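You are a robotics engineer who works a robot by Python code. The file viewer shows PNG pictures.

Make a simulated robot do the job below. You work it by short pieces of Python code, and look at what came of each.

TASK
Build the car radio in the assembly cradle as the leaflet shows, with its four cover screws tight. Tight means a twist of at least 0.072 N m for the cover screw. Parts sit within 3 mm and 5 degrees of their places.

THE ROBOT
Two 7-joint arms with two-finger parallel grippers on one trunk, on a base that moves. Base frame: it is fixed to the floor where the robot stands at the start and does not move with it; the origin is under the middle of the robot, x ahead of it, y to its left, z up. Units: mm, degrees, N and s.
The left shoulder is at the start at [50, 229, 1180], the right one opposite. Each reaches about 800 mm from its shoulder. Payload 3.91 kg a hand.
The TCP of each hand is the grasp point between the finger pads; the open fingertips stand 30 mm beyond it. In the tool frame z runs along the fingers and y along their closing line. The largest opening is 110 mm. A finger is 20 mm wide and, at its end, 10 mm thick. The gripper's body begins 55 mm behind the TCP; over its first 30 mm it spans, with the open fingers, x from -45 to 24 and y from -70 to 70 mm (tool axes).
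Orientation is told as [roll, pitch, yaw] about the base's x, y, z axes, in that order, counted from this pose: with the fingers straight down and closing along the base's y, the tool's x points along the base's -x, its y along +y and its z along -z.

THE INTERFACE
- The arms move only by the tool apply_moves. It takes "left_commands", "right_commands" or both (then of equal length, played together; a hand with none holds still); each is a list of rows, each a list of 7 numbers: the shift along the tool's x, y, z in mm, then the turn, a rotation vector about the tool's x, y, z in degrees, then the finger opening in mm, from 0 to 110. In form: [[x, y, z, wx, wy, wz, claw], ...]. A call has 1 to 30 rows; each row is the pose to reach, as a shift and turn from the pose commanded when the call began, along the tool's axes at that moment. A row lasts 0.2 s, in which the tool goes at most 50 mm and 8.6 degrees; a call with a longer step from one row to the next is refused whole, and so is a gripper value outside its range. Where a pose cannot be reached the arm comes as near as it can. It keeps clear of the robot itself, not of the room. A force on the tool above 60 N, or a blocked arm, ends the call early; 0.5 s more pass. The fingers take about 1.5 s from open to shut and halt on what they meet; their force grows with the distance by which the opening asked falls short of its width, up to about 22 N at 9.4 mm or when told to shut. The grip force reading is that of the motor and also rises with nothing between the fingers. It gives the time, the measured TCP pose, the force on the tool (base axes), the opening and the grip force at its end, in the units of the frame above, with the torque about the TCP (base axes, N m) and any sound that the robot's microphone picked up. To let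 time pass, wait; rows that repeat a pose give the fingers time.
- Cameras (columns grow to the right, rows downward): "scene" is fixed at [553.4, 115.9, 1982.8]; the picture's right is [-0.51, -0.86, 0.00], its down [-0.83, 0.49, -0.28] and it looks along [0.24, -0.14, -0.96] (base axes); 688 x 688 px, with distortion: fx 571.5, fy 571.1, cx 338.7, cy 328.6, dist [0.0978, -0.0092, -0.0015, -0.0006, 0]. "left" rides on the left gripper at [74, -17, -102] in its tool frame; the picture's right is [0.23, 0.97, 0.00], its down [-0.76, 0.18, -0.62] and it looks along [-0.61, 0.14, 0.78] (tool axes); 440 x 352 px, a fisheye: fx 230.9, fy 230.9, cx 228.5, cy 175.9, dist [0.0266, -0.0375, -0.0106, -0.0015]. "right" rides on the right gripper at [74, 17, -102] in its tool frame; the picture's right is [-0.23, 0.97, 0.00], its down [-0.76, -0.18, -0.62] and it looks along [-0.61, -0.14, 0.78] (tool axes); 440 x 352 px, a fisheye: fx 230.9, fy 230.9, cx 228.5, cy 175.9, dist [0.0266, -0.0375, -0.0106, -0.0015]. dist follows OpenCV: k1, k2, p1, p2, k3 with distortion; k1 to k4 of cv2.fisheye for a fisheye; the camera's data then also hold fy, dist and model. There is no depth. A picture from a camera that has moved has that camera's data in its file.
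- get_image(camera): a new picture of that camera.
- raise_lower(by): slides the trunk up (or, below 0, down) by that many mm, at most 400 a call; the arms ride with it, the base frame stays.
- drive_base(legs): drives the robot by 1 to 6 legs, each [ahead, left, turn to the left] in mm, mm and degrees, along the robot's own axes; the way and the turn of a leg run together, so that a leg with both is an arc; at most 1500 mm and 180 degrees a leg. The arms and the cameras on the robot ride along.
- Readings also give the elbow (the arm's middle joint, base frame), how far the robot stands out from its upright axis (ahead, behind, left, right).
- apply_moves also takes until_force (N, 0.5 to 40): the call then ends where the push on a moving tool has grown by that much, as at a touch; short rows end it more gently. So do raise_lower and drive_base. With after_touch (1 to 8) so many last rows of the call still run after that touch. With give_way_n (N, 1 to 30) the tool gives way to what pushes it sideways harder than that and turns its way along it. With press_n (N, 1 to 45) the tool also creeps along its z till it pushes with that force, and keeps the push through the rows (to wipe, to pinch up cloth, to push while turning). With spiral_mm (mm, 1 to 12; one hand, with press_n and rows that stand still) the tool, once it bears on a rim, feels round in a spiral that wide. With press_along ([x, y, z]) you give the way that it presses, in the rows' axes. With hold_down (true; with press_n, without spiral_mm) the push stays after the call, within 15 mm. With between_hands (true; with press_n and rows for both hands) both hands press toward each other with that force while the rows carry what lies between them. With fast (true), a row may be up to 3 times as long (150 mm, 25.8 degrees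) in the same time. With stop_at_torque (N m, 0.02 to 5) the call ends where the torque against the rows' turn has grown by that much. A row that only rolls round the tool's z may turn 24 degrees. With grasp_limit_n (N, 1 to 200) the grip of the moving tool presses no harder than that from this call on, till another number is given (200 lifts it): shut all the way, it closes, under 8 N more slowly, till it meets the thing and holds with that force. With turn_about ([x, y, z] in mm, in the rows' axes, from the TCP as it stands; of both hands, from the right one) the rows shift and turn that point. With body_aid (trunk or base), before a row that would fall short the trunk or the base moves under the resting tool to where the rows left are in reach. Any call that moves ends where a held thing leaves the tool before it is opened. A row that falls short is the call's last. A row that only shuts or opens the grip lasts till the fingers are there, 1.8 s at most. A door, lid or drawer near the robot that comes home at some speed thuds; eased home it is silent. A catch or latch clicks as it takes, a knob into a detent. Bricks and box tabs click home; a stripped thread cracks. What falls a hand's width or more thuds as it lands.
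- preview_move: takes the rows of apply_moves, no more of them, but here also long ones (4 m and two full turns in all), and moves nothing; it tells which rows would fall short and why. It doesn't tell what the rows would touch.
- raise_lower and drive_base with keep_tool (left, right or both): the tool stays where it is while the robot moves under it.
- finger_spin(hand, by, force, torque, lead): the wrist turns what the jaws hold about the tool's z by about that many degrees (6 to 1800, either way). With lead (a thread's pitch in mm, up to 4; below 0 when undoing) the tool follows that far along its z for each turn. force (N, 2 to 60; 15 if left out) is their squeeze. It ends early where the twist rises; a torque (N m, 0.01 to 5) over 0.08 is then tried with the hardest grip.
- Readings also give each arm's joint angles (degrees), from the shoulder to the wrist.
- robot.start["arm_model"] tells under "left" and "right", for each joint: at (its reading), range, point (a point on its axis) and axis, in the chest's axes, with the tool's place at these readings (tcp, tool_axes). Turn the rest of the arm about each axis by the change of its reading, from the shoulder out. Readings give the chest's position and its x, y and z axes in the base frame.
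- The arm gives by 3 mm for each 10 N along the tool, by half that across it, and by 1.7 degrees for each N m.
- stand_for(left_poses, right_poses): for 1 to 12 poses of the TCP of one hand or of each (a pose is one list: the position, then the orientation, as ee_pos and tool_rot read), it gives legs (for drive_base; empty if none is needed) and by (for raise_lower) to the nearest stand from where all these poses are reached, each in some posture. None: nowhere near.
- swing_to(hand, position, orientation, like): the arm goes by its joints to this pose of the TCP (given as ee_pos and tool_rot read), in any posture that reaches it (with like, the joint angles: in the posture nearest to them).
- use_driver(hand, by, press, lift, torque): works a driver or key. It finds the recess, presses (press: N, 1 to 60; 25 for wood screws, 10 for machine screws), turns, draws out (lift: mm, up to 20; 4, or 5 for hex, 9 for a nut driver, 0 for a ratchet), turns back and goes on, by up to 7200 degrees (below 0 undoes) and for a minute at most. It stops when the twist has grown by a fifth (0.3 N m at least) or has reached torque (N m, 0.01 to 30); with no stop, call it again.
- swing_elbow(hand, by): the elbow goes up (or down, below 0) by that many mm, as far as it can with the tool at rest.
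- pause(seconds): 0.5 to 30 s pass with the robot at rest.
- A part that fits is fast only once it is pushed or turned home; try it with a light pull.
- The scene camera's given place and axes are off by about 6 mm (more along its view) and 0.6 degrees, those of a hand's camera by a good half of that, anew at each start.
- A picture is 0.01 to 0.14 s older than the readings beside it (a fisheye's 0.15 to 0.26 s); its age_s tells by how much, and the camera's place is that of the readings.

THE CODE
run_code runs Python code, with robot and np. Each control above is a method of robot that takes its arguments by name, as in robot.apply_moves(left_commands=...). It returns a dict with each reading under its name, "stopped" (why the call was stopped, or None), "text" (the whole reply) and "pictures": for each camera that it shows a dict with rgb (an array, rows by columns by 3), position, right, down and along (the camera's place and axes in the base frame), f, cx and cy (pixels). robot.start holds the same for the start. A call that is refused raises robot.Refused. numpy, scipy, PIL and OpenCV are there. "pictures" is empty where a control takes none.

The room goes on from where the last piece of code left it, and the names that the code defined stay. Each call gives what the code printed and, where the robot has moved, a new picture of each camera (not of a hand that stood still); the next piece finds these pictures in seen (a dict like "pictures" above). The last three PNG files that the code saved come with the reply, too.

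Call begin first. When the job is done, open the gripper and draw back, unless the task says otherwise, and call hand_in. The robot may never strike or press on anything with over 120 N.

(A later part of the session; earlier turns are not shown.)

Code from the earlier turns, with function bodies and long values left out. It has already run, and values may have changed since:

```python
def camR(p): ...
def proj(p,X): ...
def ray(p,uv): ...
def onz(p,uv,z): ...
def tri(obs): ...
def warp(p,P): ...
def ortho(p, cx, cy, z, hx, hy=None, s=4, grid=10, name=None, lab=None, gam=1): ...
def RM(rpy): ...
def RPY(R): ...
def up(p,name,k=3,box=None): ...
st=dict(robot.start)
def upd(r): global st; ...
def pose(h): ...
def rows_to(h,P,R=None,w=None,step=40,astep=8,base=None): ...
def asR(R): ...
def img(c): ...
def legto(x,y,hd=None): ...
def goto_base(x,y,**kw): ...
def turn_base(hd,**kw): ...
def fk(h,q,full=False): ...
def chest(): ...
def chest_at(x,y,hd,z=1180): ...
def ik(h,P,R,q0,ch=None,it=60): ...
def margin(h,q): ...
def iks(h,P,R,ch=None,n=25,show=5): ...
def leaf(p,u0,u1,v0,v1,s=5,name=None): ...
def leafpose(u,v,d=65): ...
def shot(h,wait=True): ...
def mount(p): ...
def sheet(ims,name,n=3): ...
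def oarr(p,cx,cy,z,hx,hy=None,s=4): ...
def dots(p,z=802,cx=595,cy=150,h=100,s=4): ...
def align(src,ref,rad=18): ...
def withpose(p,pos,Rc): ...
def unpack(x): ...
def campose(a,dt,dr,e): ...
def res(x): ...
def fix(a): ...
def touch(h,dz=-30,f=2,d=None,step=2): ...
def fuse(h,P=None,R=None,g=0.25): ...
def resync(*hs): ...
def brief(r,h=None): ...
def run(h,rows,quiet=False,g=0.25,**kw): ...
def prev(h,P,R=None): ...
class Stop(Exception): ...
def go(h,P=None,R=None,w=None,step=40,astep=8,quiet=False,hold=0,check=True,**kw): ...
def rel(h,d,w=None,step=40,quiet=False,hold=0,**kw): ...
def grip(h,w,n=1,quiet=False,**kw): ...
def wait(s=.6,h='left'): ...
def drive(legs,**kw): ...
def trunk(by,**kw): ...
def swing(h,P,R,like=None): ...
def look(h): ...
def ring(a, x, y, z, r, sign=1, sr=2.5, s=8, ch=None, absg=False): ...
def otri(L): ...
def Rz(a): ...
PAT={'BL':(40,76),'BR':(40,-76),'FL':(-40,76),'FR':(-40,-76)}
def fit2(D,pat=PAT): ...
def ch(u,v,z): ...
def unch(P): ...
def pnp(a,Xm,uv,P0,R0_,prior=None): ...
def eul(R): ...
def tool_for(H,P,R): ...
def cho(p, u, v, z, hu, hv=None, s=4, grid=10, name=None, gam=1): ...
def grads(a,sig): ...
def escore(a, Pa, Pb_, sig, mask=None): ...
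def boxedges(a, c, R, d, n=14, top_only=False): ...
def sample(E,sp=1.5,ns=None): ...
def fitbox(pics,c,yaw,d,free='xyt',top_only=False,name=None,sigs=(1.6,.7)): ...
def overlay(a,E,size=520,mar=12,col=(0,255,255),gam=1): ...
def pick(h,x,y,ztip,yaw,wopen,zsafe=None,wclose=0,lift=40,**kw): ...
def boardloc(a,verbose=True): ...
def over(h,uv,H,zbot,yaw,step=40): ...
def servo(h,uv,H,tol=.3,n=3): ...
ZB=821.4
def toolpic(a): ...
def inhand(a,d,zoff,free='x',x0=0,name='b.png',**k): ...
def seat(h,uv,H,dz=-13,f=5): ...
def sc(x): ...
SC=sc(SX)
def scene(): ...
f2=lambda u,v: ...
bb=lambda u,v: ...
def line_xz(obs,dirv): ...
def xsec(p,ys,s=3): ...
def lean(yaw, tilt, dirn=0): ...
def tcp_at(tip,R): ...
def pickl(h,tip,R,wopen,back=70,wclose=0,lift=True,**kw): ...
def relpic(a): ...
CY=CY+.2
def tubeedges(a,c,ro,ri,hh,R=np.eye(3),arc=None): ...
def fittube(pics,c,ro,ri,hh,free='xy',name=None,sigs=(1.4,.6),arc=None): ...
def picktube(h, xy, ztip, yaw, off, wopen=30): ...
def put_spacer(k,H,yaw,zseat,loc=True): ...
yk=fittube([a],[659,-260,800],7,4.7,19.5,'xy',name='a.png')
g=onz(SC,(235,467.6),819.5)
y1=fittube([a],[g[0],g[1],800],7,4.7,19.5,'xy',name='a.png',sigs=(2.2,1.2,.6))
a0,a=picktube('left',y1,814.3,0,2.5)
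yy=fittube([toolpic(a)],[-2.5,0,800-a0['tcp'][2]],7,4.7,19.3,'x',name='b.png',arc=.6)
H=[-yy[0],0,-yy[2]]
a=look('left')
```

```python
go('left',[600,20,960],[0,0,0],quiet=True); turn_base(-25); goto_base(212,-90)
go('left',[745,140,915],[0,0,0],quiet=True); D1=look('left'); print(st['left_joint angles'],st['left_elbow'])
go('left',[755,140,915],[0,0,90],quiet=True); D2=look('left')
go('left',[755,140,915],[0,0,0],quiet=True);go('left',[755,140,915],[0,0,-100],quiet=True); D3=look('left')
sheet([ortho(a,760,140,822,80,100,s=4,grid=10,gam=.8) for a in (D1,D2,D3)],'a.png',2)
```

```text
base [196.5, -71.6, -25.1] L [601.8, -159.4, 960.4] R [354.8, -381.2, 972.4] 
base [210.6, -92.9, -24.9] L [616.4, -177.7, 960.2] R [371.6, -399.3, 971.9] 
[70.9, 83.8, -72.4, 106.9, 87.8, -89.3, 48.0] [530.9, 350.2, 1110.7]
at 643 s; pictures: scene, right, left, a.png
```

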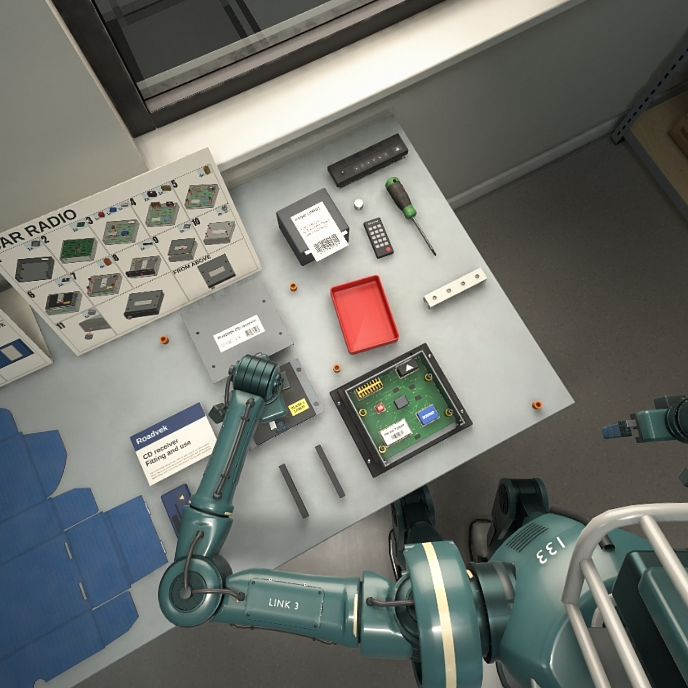

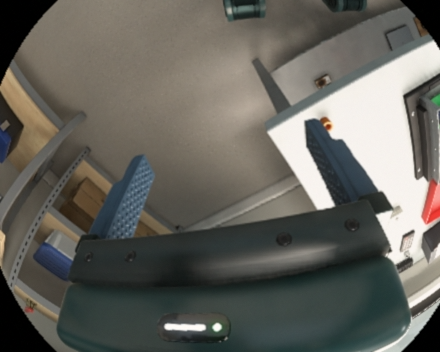

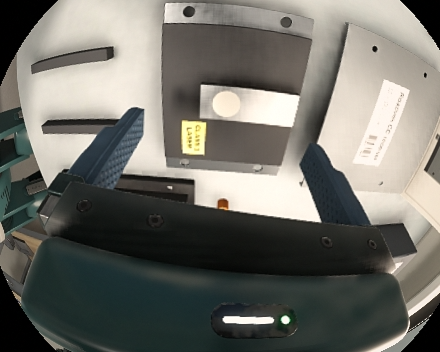

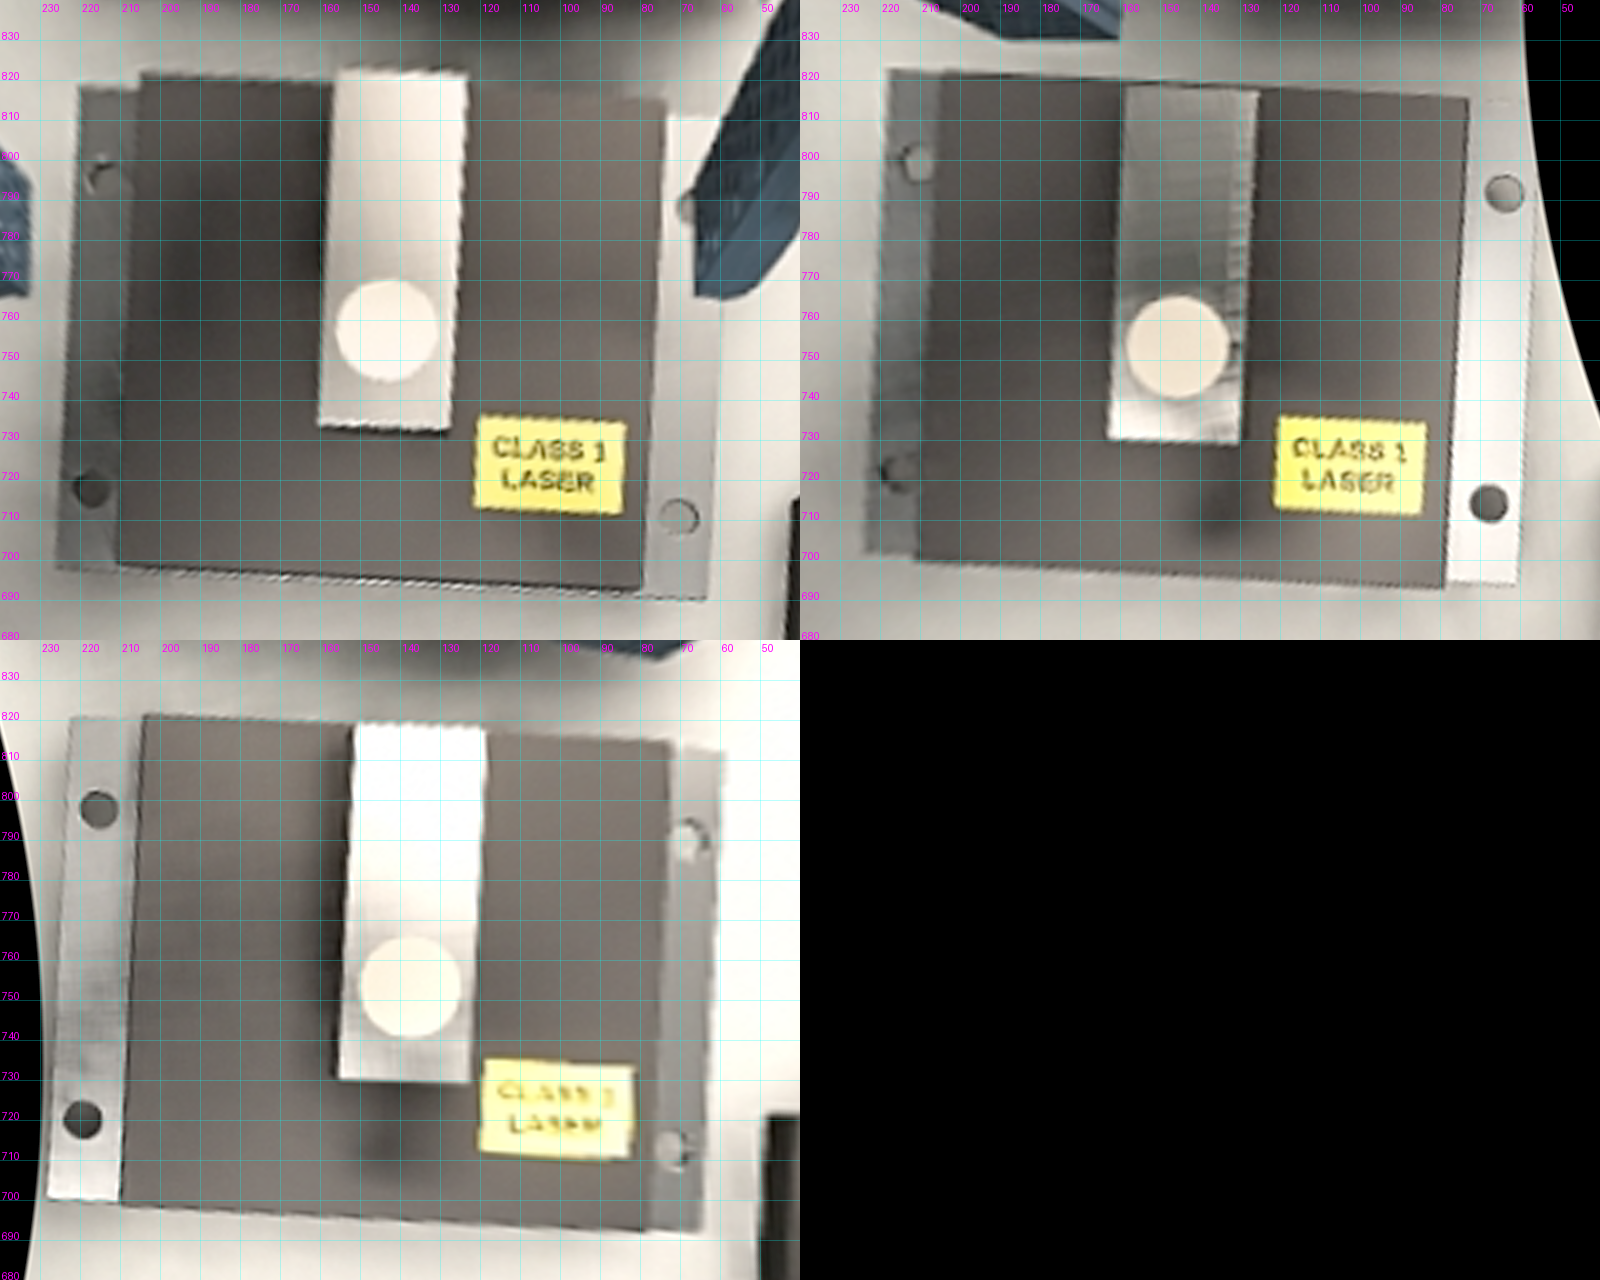

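```python
print('disc',otri([(D1,[757.5,143.3,822]),(D2,[753.2,145.7,822]),(D3,[753.2,137.4,822])]))
print('bar FL',otri([(D1,[733.8,160.6,822]),(D2,[730.3,163.1,822]),(D3,[730.3,155.5,822])]))
print('bar FR',otri([(D1,[732.8,127.8,822]),(D2,[729,130.2,822]),(D3,[729.3,122.5,822])]))
print('label',otri([(D1,[736.3,120.3,822]),(D2,[736.3,120.6,822]),(D3,[735.5,119,822])]))
GH={'FL':[(D1,717.7,217.2),(D3,720.1,219.3)],'FR':[(D1,710.8,70.3),(D2,714.2,67.7),(D3,712.3,71.8)],'BL':[(D3,797.6,215.3),(D2,799,210.5)],'BR':[(D2,791.7,63.8),(D3,790,68)]}
DH={}
for k,L in GH.items():
    DH[k],e=otri([(a,[x,y,822]) for a,x,y in L]); print(k,DH[k],e.ravel())
print(fit2(DH))
```

```text
disc (array([753.48, 141.82, 832.22]), array([[-0.7,  0.2],
       [ 0.7,  0.3],
       [ 0.5, -0.5]]))
bar FL (array([731.51, 158.64, 831.09]), array([[-0.5,  0.4],
       [ 0.8,  0.1],
       [ 0.3, -0.6]]))
bar FR (array([730.47, 127.28, 831.27]), array([[-0.6,  0.4],
       [ 0.6,  0.1],
       [ 0.1, -0.5]]))
label (array([736.01, 120.13, 823.65]), array([[-0.3,  0.2],
       [ 0.7,  0.1],
       [ 0.4, -0.3]]))
FL [719.07 219.63 816.52] [-0.2  0.1 -0.2 -0.1]
FR [711.85  68.01 816.05] [-0.7 -0.1  0.5  0.6  0.6 -0.3]
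BL [799.62 215.44 814.98] [ 0.4  0.   0.3 -0. ]
BR [791.76  63.58 815.95] [ 0.7  0.   0.5 -0. ]
(array([755.57, 141.67]), np.float64(-2.895147190605634), array([[ 0.39, -0.04],
       [-0.06, -0.23],
       [-0.26,  0.1 ],
       [-0.07,  0.16]]))
at 643 s; pictures: none, as the robot has not moved
```

```python
DC,DY,_=fit2(DH)
go('left',[759,141.6,900],[0,0,DY],w=46,quiet=True); go('left',[759,141.6,864],[0,0,DY],quiet=True,step=15)
touch('left',-15,f=2.5,step=1); rel('left',[0,0,.4],quiet=True)
grip('left',0); a0=look('left'); wait()
rel('left',[0,0,12],step=2); wait(); a=look('left'); up(a,'a.png',3.5,(0,0,440,220))
```

```text
L p[761.8 143.4 853.1] r[ 0.4  0.  -3. ] F[-0.2  0.4 -0.3] T[-0.02 -0.01  0.  ] w45.9 g0.0 t651.2 | stops so far: 1 / stopped in row 15 (left hand): the force on the tool changed by as much as was asked
L p[761.  142.1 853.3] r[-0.1 -0.3 -2.9] F[-0.5  1.5  0.5] T[-0.15  0.08 -0.02] w31.9 g22.0 t652.3 | stops so far: 1
L p[761.1 142.1 853.3] r[-0.2 -0.3 -2.9] F[-1.  -0.5  0. ] T[-0.14 -0.05 -0.02] w31.9 g22.0 t653.4 | stops so far: 1
L p[759.5 141.9 863.8] r[ 0.  -0.4 -2.9] F[-1.  -0.5 -3.2] T[-0.02 -0.01  0.02] w31.9 g22.1 t654.9 | stops so far: 1
L p[759.5 142.  863.6] r[ 0.  -0.4 -2.9] F[ 0.7 -0.9 -3.9] T[0.02 0.   0.03] w31.9 g22.0 t655.5 | stops so far: 1
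at 656 s; pictures: scene, left, a.png
```

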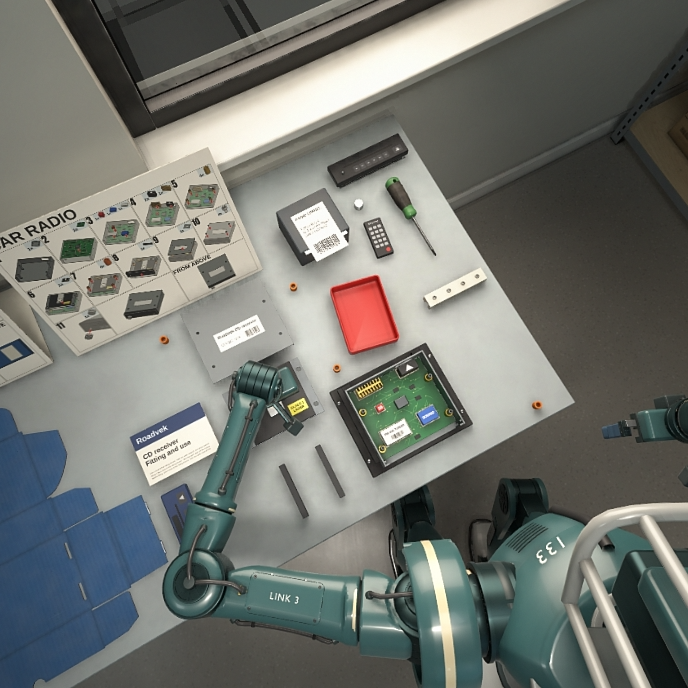

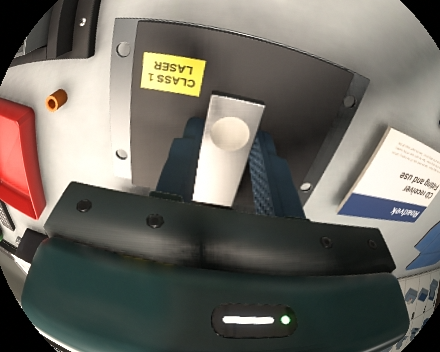

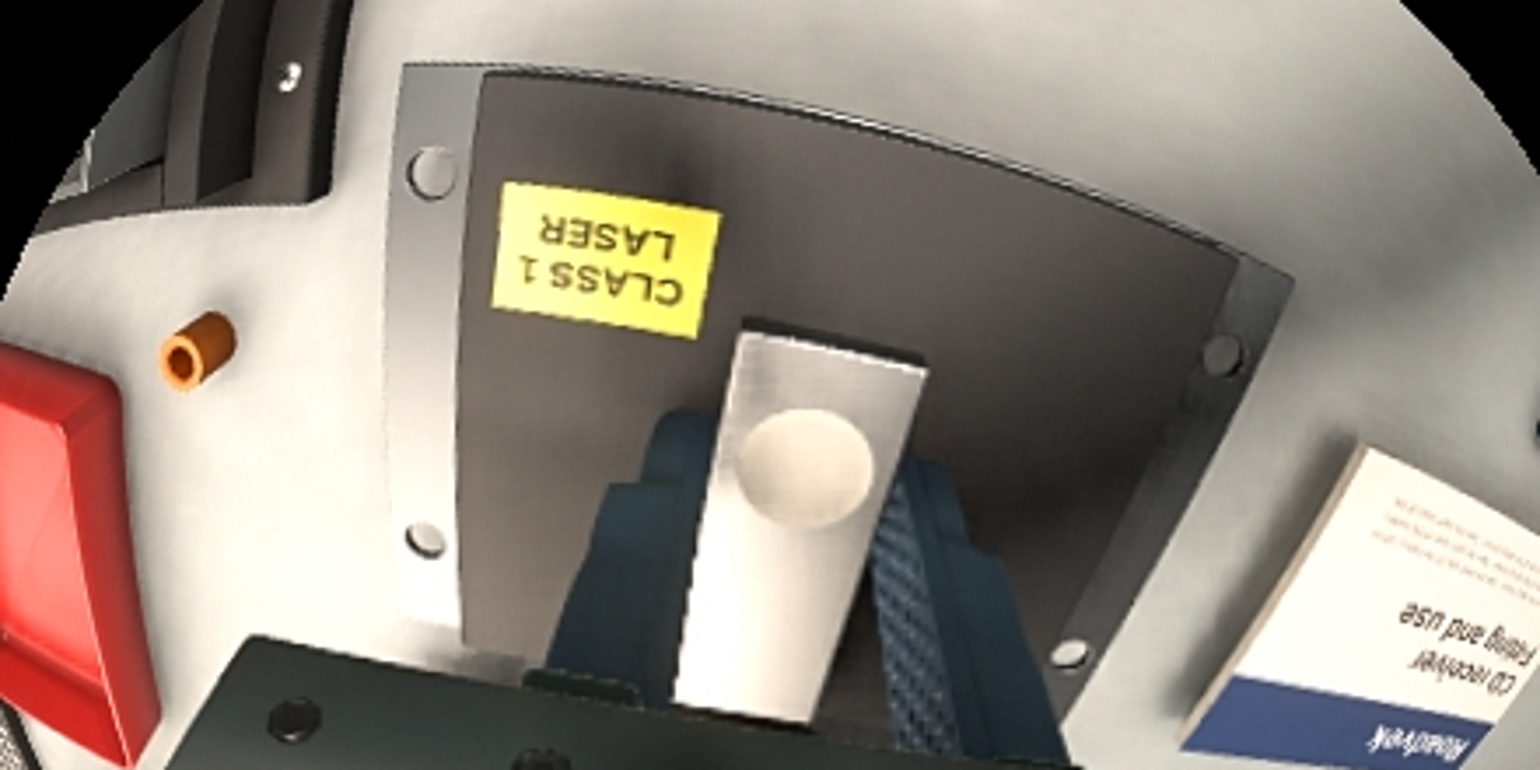

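```python
rel('left',[0,0,68],step=8,quiet=True); a=look('left')
dz=a['tcp']-a0['tcp']; uv=[]
for k in PAT:
    g=np.r_[DC+Rz(DY)[:2,:2]@PAT[k],816]+dz; P,sc=ring(a,*g,4.7,sr=2.5,absg=True); uv.append(proj(a,P)); print(k,P,sc)
Pb,Rb,e=pnp(a,[list(PAT[k])+[0] for k in PAT],np.array(uv),np.r_[DC,816]+dz,Rz(DY),prior=np.array([2,2,.7,.5,.7,.7])); print(Pb,eul(Rb),e)
HD=(a['R'].T@(Pb-a['tcp']),a['R'].T@Rb); print(HD[0])
Pt,Rt=tool_for(HD,ch(0,0,895),Rz(CY)); print(Pt,RPY(Rt))
go('left',Pt,Rt,step=15)
Pt,Rt=tool_for(HD,ch(0,0,867),Rz(CY)); go('left',Pt,Rt,step=4,until_force=3); a=look('left')
zf=(a['tcp']+a['R']@HD[0])[2]; print(zf)
sheet([ortho(a,*ch(*PAT[k],0)[:2],860.5,12,s=25,grid=2,gam=.7) for k in PAT],'a.png',2)
```

```text
BL [800.9  217.38 895.21] 2.9337782782211312
BR [792.91  64.76 895.21] 2.5275302980574206
FL [720.19 220.86 895.21] 2.2074146164898845
FR [712.14  69.18 895.21] 3.604986953495109
[756.19 142.99 895.59] [ 0.02 -0.71 -2.98] [ 0.02 -0.08 -0.18 -0.12  0.05  0.    0.08  0.19]
[ 4.88 -0.03 37.02]
[610.72 -76.48 931.99] [ 0.02  0.35 -2.63]
L p[610.5 -76.5 933.1] r[-0.4  0.4 -2.4] F[ 1.1 -0.1 -2.6] T[ 0.01 -0.02  0.01] w31.9 g21.9 t662.8 | stops so far: 1
L p[612.  -76.7 904.1] r[ 0.   0.3 -2.4] F[ 0.3  0.2 -3.6] T[-0.02 -0.02 -0.01] w31.9 g22.0 t664.7 | stops so far: 1
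867.1437130554048
at 665 s; pictures: scene, left, a.png
```

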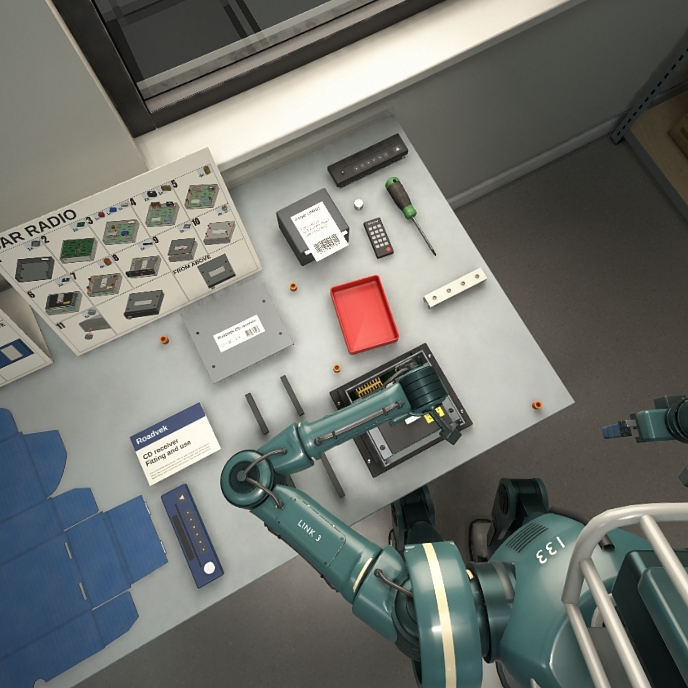

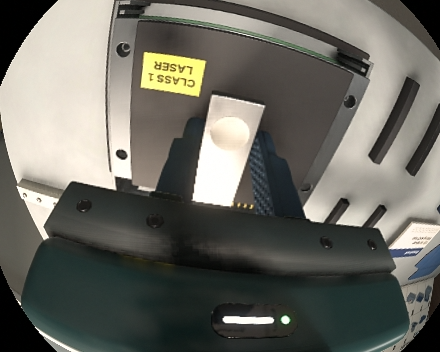

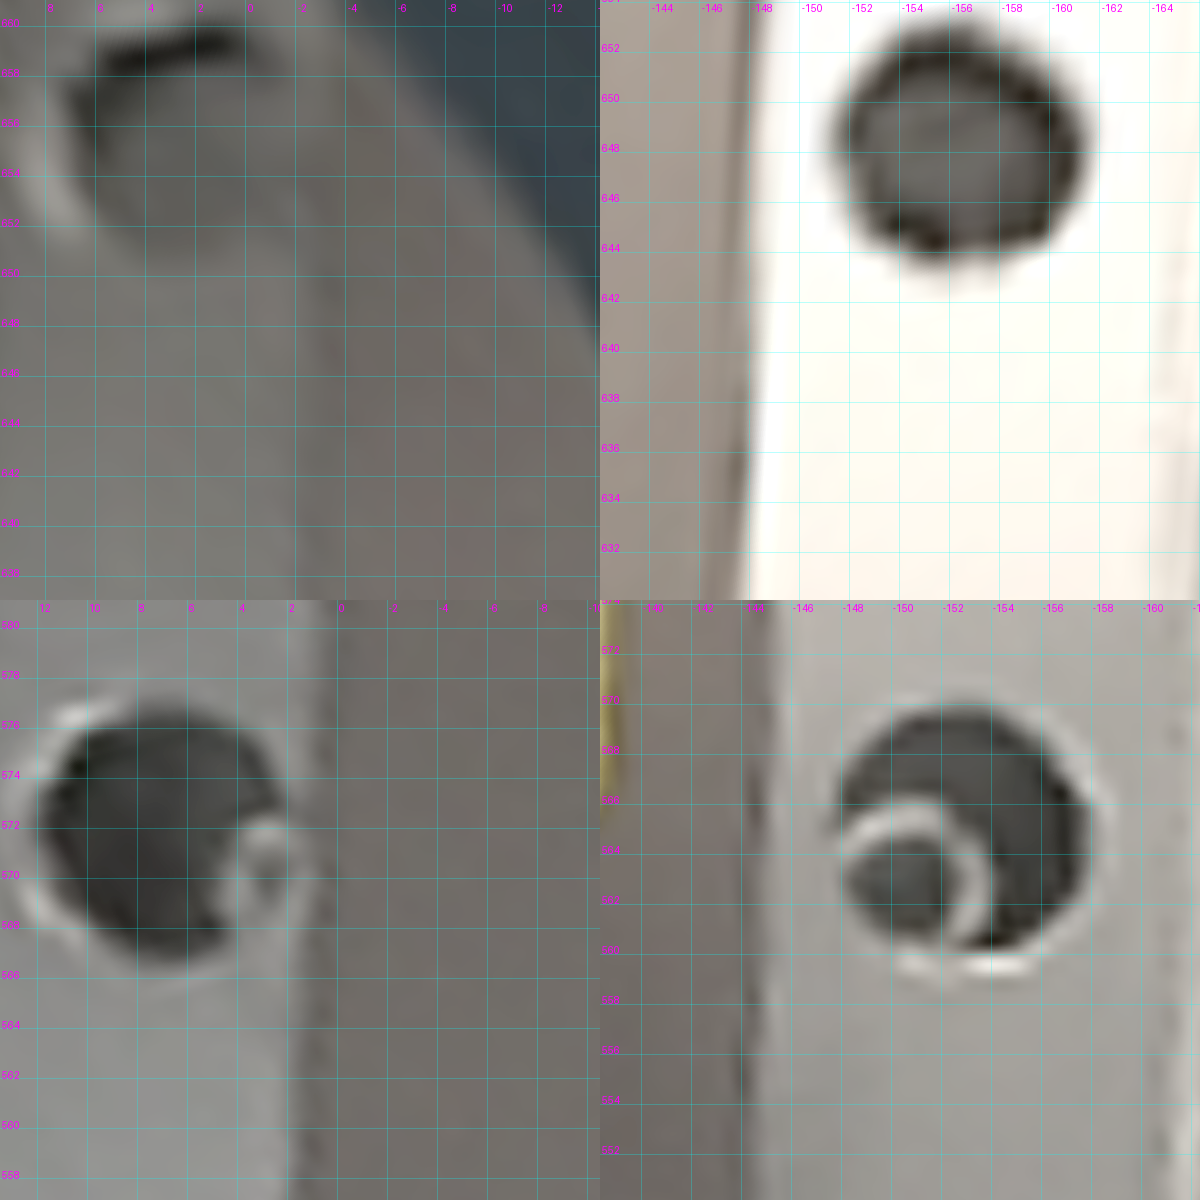

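```python
rel('left',[-.9,-.8,-3],step=1.5,until_force=2.5); a=look('left')
zf=(a['tcp']+a['R']@HD[0])[2]; print(zf)
sheet([ortho(a,*ch(*PAT[k],0)[:2],zf-1,8,s=35,grid=2,gam=.7) for k in ('FL','FR')],'a.png',2)
r=rel('left',[0,0,-9],step=1.5,until_force=2.5); wait(); a=look('left'); print((a['tcp']+a['R']@HD[0])[2])
```

```text
L p[609.7 -76.7 900.7] r[ 0.   0.3 -2.4] F[ 0.  -0.7 -2.9] T[0.01 0.01 0.02] w31.9 g22.3 t666.3 | stops so far: 1
864.8243194747464
L p[610.  -78.  892.8] r[ 0.   0.3 -2.4] F[ 0.1 -0.1 -3.1] T[ 0.02  0.   -0.01] w31.9 g21.4 t668.3 | stops so far: 1
L p[609.9 -77.9 892.8] r[ 0.   0.3 -2.4] F[-0.4  0.3 -2.9] T[-0.03  0.01  0.03] w31.9 g22.2 t668.9 | stops so far: 1
855.9120503286865
at 669 s; pictures: scene, left, a.png
```

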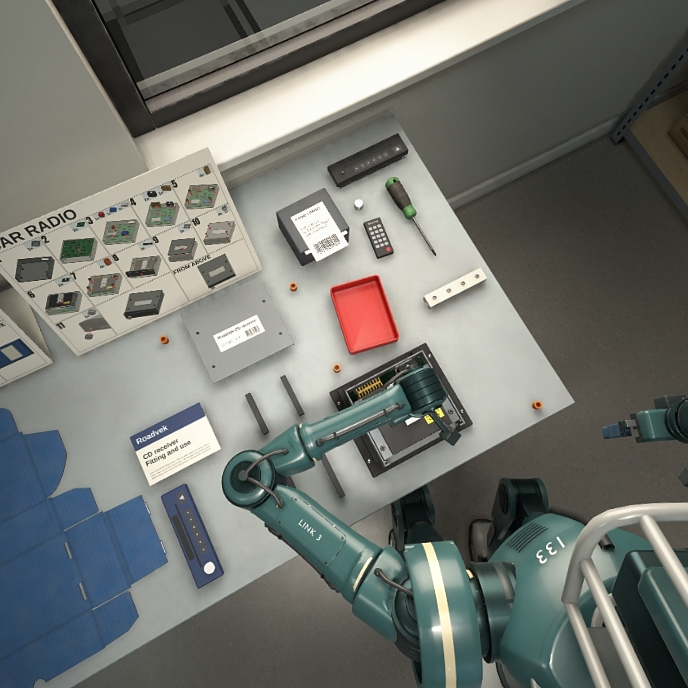

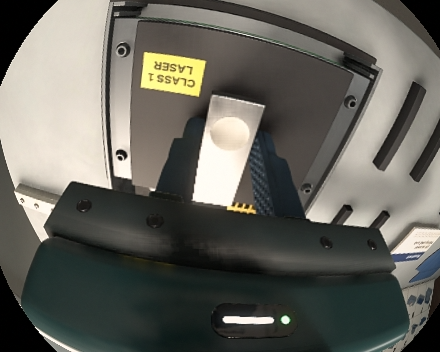

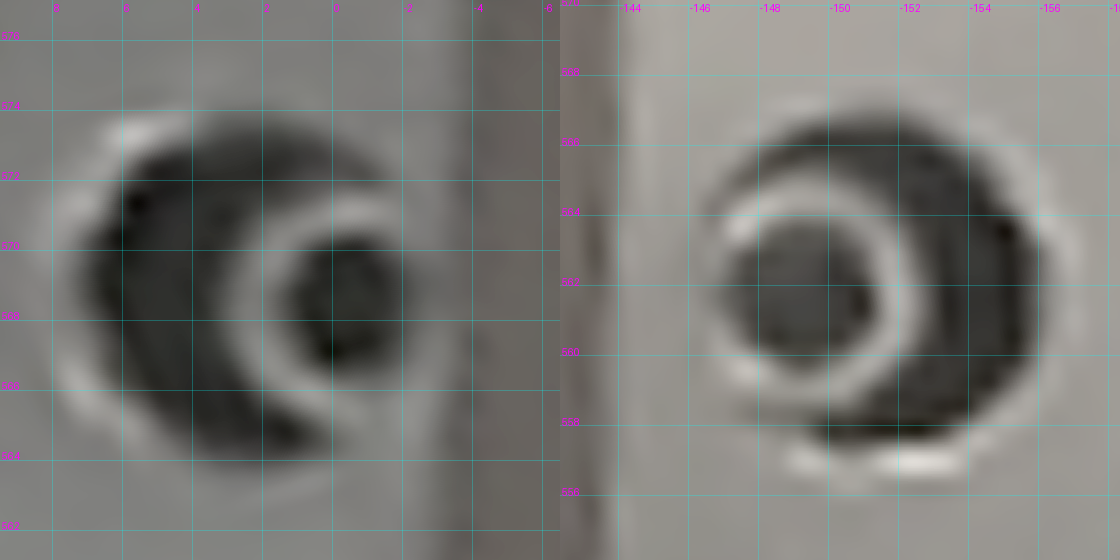

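```python
r=rel('left',[0,0,-20],step=1.5,until_force=6); wait(); a=look('left'); zf=(a['tcp']+a['R']@HD[0])[2]; print(zf)
if zf<845:
    rel('left',[0,0,-4],step=1,until_force=8); grip('left',46); rel('left',[0,0,50],step=15,quiet=True); grip('left',110,quiet=True)
    a=look('left'); up(a,'a.png',4,(60,0,400,210))
```

```text
L p[610.8 -76.6 879. ] r[ 0.  -0.2 -2.4] F[ 0.7 -0.5 -2.1] T[-0.02  0.01  0.02] w31.9 g21.8 t672.4 | stops so far: 1 / stopped in row 12 (left hand): the force on the tool changed by as much as was asked
L p[611.1 -76.7 879.4] r[ 0.   0.2 -2.5] F[ 0.6  0.  -2.2] T[-0.05 -0.03  0.01] w31.9 g21.9 t673.0 | stops so far: 1
843.327248584138
L p[611.  -77.1 879.2] r[ 0.   0.3 -2.5] F[ 0.2  1.1 -1.7] T[-0.13 -0.08 -0.02] w31.9 g22.5 t675.1 | stops so far: 1 / stopped in row 4 (left hand): the force on the tool changed by as much as was asked
L p[611.  -77.1 879.3] r[ 0.   0.2 -2.5] F[-0.3  0.2  0.6] T[0.01 0.02 0.01] w45.5 g0.0 t675.6 | stops so far: 1
at 679 s; pictures: scene, left, a.png
```

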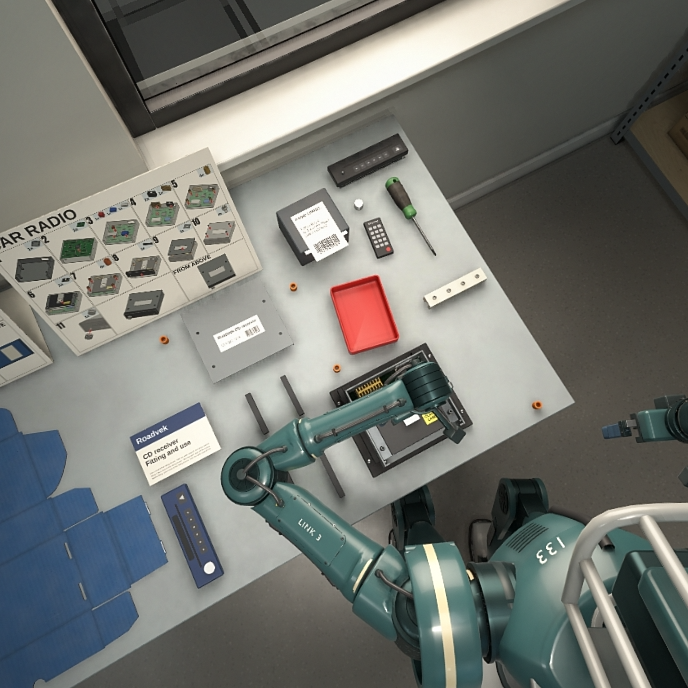

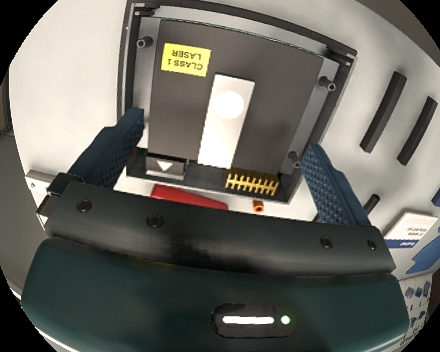

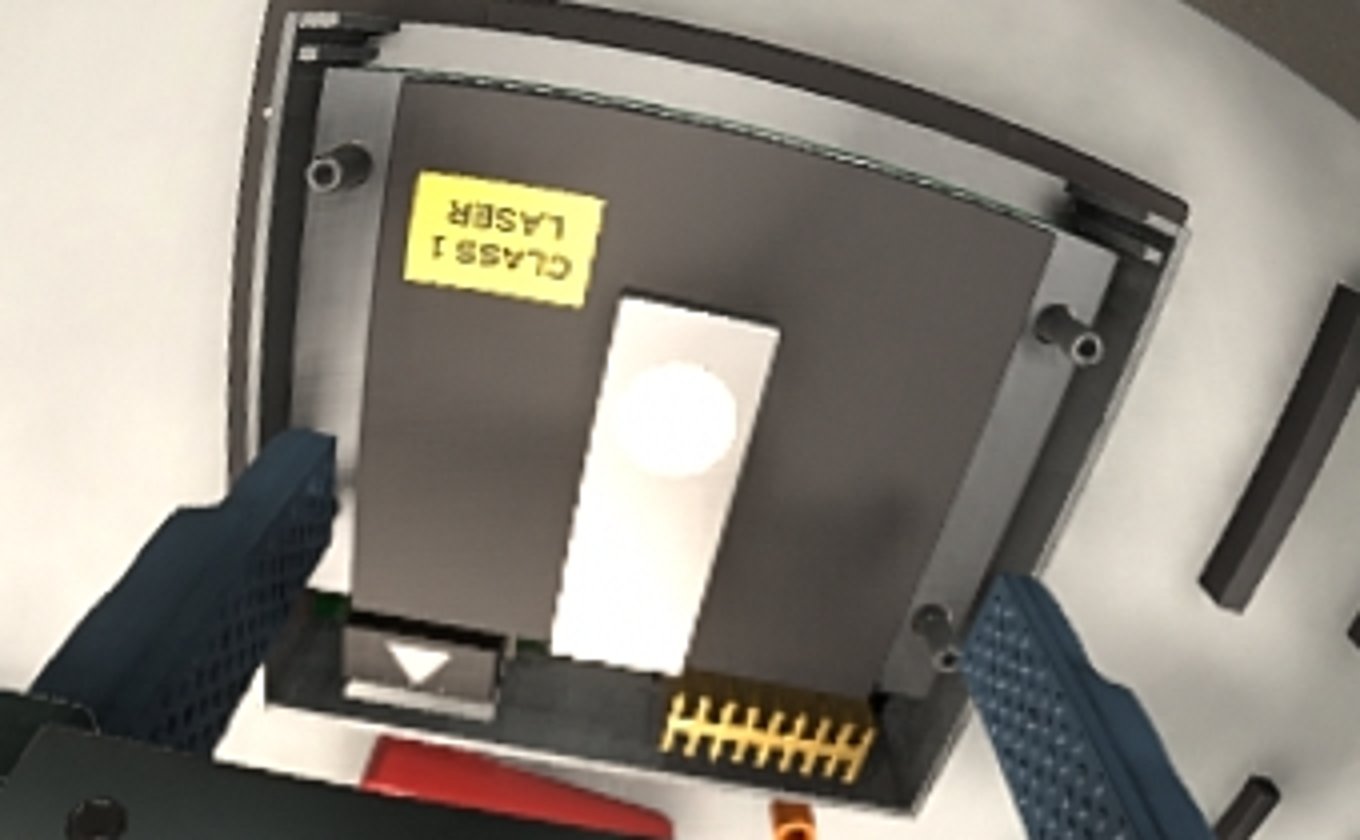

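```python
go('left',ch(25,0,915),[0,0,CY],w=0,quiet=True); grip('left',0,quiet=True); go('left',ch(20,0,896),quiet=True)
touch('left',-14,f=3,step=1); r=run('left',[[0,0,0,0,0,0,0]]*8,press_n=14); wait()
rel('left',[0,0,45],step=15,quiet=True)
g=onz(SC,bb(409,936),818); print(g)
go('left',[g[0],g[1],930],[0,0,0],w=40,quiet=True); go('left',[g[0],g[1],900],[0,0,0],quiet=True); T1=look('left')
go('left',[g[0],g[1],900],[0,0,-90],quiet=True); T2=look('left')
y=fittube([T1,T2],[g[0],g[1],800],7,4.7,18,'xyhoi',name='a.png',sigs=(2,1.2,.6))
```

```text
L p[625.6 -78.4 887.8] r[-0.1  0.1 -2.8] F[0.2 0.4 0.8] T[ 0.01 -0.04 -0.01] w0.0 g17.3 t683.5 | stops so far: 1 / stopped in row 11 (left hand): the force on the tool changed by as much as was asked
L p[625.6 -78.5 887.7] r[-0.1  0.  -2.8] F[-1.   1.1 14.4] T[0.08 0.05 0.01] w0.0 g17.5 t685.3 | stops so far: 1
L p[625.6 -78.5 887.7] r[-0.1  0.  -2.8] F[-1.5  2.8 13.8] T[ 0.08  0.06 -0.03] w0.0 g17.4 t685.9 | stops so far: 1
[756.26  -5.52 818.  ]
tube [756.48  -5.9  800.     7.06   4.45  17.33]
at 694 s; pictures: scene, left, a.png
```

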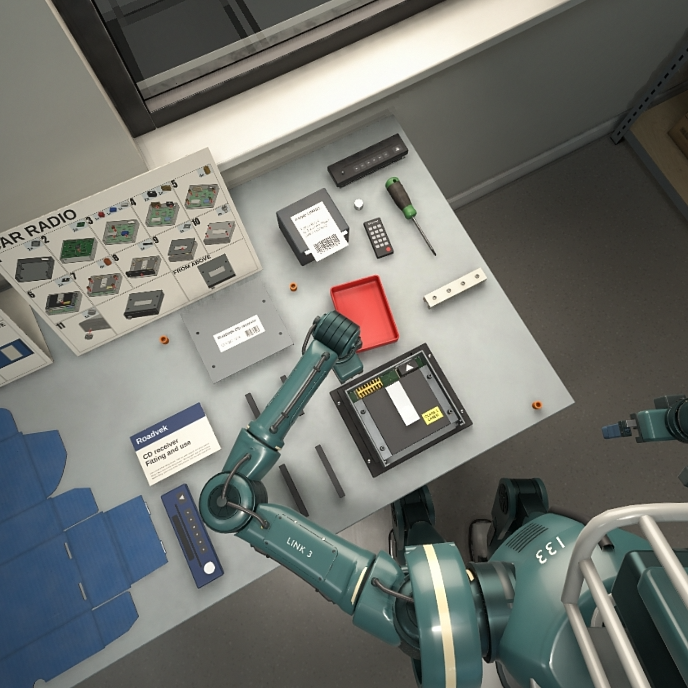

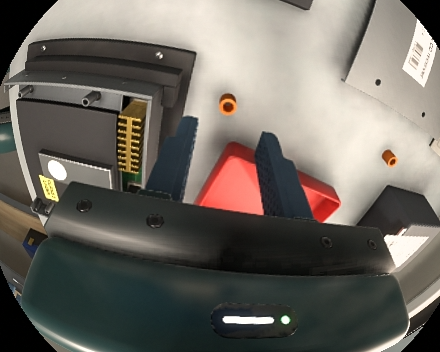

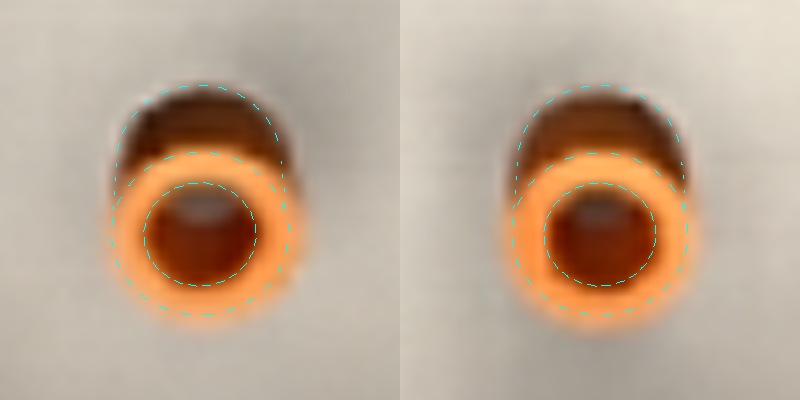

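```python
ZP=860.5; ZF=842.5
def postloc(a,ks):
    E=[]
    for k in ks:
        g=ch(*PAT[k],ZP); P,sc=ring(a,*g,3.5,sign=-1,sr=2.2); P2,sc2=ring(a,*g,2.0,sign=1,sr=2.2); print('  ',k,(P-g)[:2],round(sc,1),(P2-g)[:2],round(sc2,1))
        E.append((P2-g)[:2] if sc2>sc else (P-g)[:2])
    return np.array(E)
def put_orange(k,H,yaw):
    over('left',PAT[k],H,900,yaw); over('left',PAT[k],H,884,yaw,step=10)
    other=k[::-1][1].translate(str.maketrans('BF','FB'))+k[1]
    a=look('left'); E=postloc(a,[k]); e=ch(*PAT[k],0)[:2]+E[0]-(a['tcp']+a['R']@np.array(H))[:2]; print('err',e)
    sheet([ortho(a,*ch(*PAT[k],0)[:2],ZP,14,s=20,grid=2,gam=.7)],'c.png',1)
    rel('left',[e[0],e[1],-19],step=6,quiet=True)
    r=rel('left',[0,0,-10],step=1.5,until_force=3)
    if r['stopped']: raise Stop('on the post top')
    r=rel('left',[0,0,ZF-855-4],step=1.5,until_force=5)
    a=look('left'); z=(a['tcp']+a['R']@np.array(H))[2]; print('bottom at',z)
    if abs(z-ZF)>2.5: raise Stop('not at its seat')
    grip('left',21); rel('left',[0,0,50],step=15,quiet=True)
def get_orange(y,yaw):
    a0,a=picktube('left',y,811,yaw,2.7)
    yy=fittube([toolpic(a)],[-2.7,0,800-a0['tcp'][2]],7.5,4.5,17.5,'x',name='b.png',arc=.6); rel('left',[0,0,60],quiet=True)
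    return [-yy[0],0,-yy[2]]
H=get_orange(y,-90); put_orange('BL',H,CY-90)
```

```text
L p[757.6  -8.6 841. ] r[  0.2  -0.2 -90. ] F[0.4 0.3 0.4] T[0.   0.02 0.01] w30.1 g0.0 t696.7 | stops so far: 1
L p[757.6  -8.9 840.7] r[  0.2  -0.2 -90. ] F[0.6 0.  0. ] T[-0.01 -0.04 -0.03] w13.6 g21.9 t697.5 | stops so far: 1
L p[756.9  -9.6 882.1] r[  0.2  -0.2 -90. ] F[ 0.1  0.3 -0.8] T[ 0.   -0.02  0.02] w13.6 g21.8 t699.7 | stops so far: 1
tube [ -2.37   0.   -41.48   7.5    4.5   17.5 ]
   BL [-0.36 -0.05] 2.7 [-0.05 -0.11] 3.6
err [0.34 0.34]
L p[648.1  -3.9 897. ] r[  0.    0.2 -92.4] F[-0.6 -0.3  1.9] T[-0.05  0.01 -0.01] w13.6 g22.6 t705.9 | stops so far: 1
L p[648.8  -5.4 886.2] r[  0.    0.3 -92.4] F[-0.9 -2.   0.1] T[-0.01  0.03 -0.01] w13.6 g21.6 t708.3 | stops so far: 1 / stopped in row 9 (left hand): the force on the tool changed by as much as was asked
bottom at 844.8369559110101
L p[649.5  -3.3 886.8] r[  0.    0.1 -92.4] F[ 0.1 -0.2  0. ] T[ 0.    0.01 -0.01] w21.1 g0.0 t709.3 | stops so far: 1
at 711 s; pictures: scene, left, b.png, c.png
```

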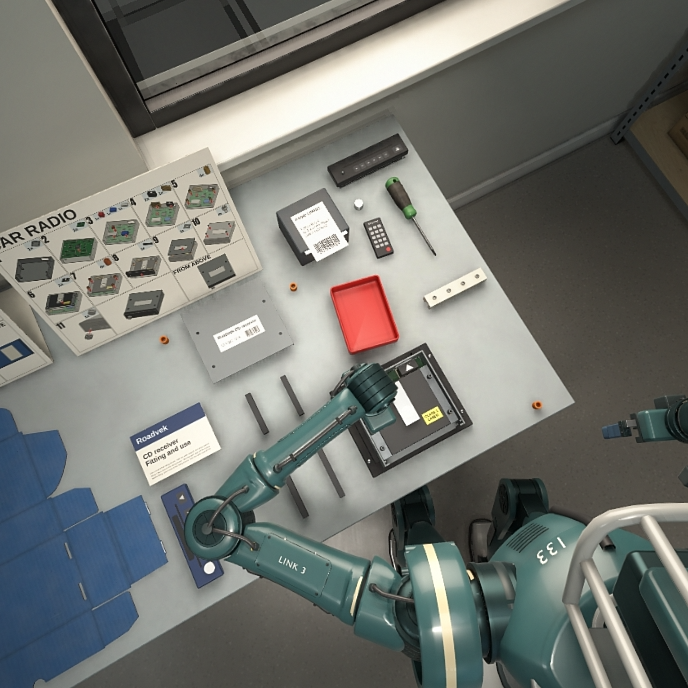

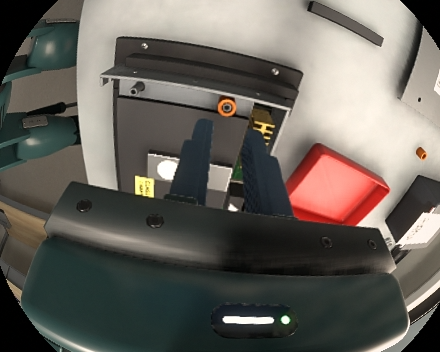

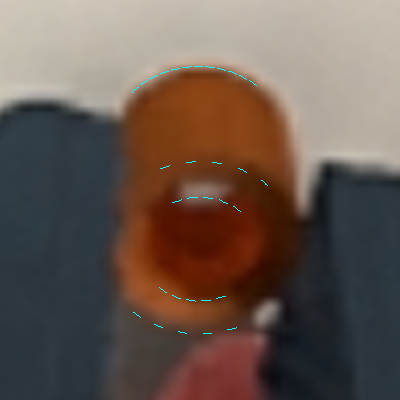

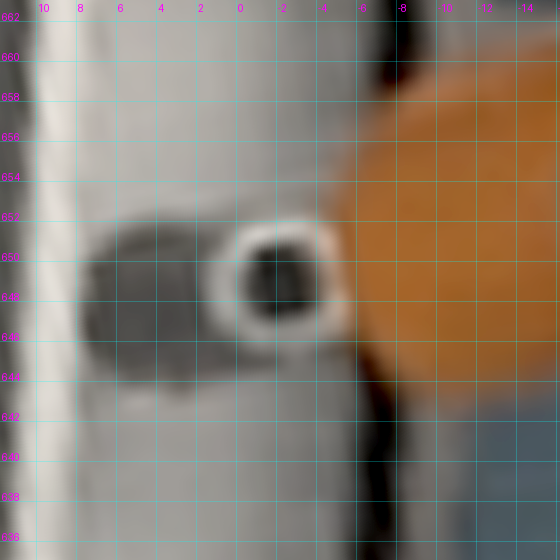

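```python
go('left',ch(10,30,915),[0,0,CY-90],w=110,quiet=True); grip('left',110,quiet=True); V1=look('left')
go('left',ch(10,20,915),[0,0,CY],quiet=True); V2=look('left')
go('left',ch(10,30,915),[0,0,CY+100],quiet=True); V3=look('left')
VV=[V1,V2,V3]
y=fittube(VV,ch(40,76,843),7.5,4.5,17.5,'xyz',name='a.png')
sheet([cho(a,10,0,850,90,100,s=4,gam=.7) for a in VV],'b.png',2)
```

```text
Traceback (most recent call last):
  File "code86", line 4, in <module>
    go('left',ch(10,30,915),[0,0,CY+100],quiet=True); V3=look('left')
    ~~^^^^^^^^^^^^^^^^^^^^^^^^^^^^^^^^^^^^^^^^^^^^^^
  File "code22", line 44, in go
    if 'every row' not in t: raise Stop(t)
                             ^^^^^^^^^^^^^
Stop: left hand would fall short: row 12, 13 (row 12: joint 6, 7 at its end (1 is at the shoulder); short by 1.0 mm and 6.0 degrees; another posture of the arm reaches the last pose; with body_aid the robot looks for a place from which the rows are in reach)
at 716 s; pictures: scene, left
```

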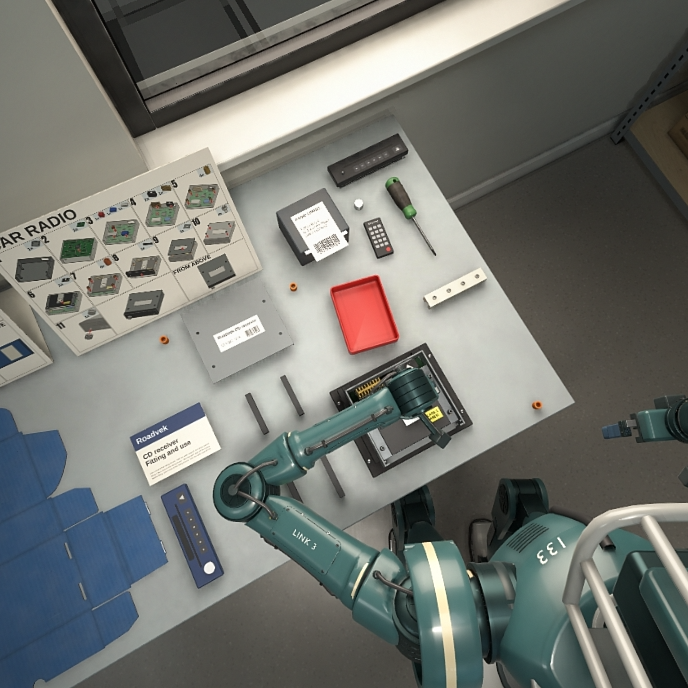

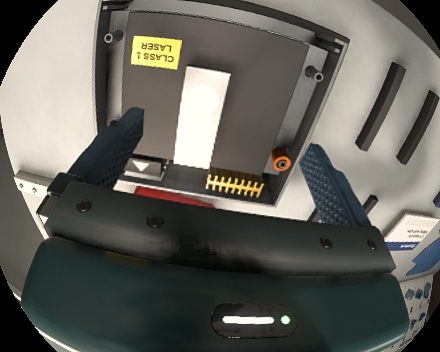

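```python
go('left',ch(30,50,915),[0,0,CY+65],quiet=True); V3=look('left')
VV=[V1,V2,V3]
y=fittube(VV,ch(40,76,843),7.5,4.5,17.5,'xyz',name='a.png')
sheet([cho(a,40,76,ZP,14,s=18,grid=2,gam=.7) for a in VV],'b.png',3)
```

```text
tube [649.21  -2.9  841.63   7.5    4.5   17.5 ]
at 719 s; pictures: scene, left, a.png, b.png
```

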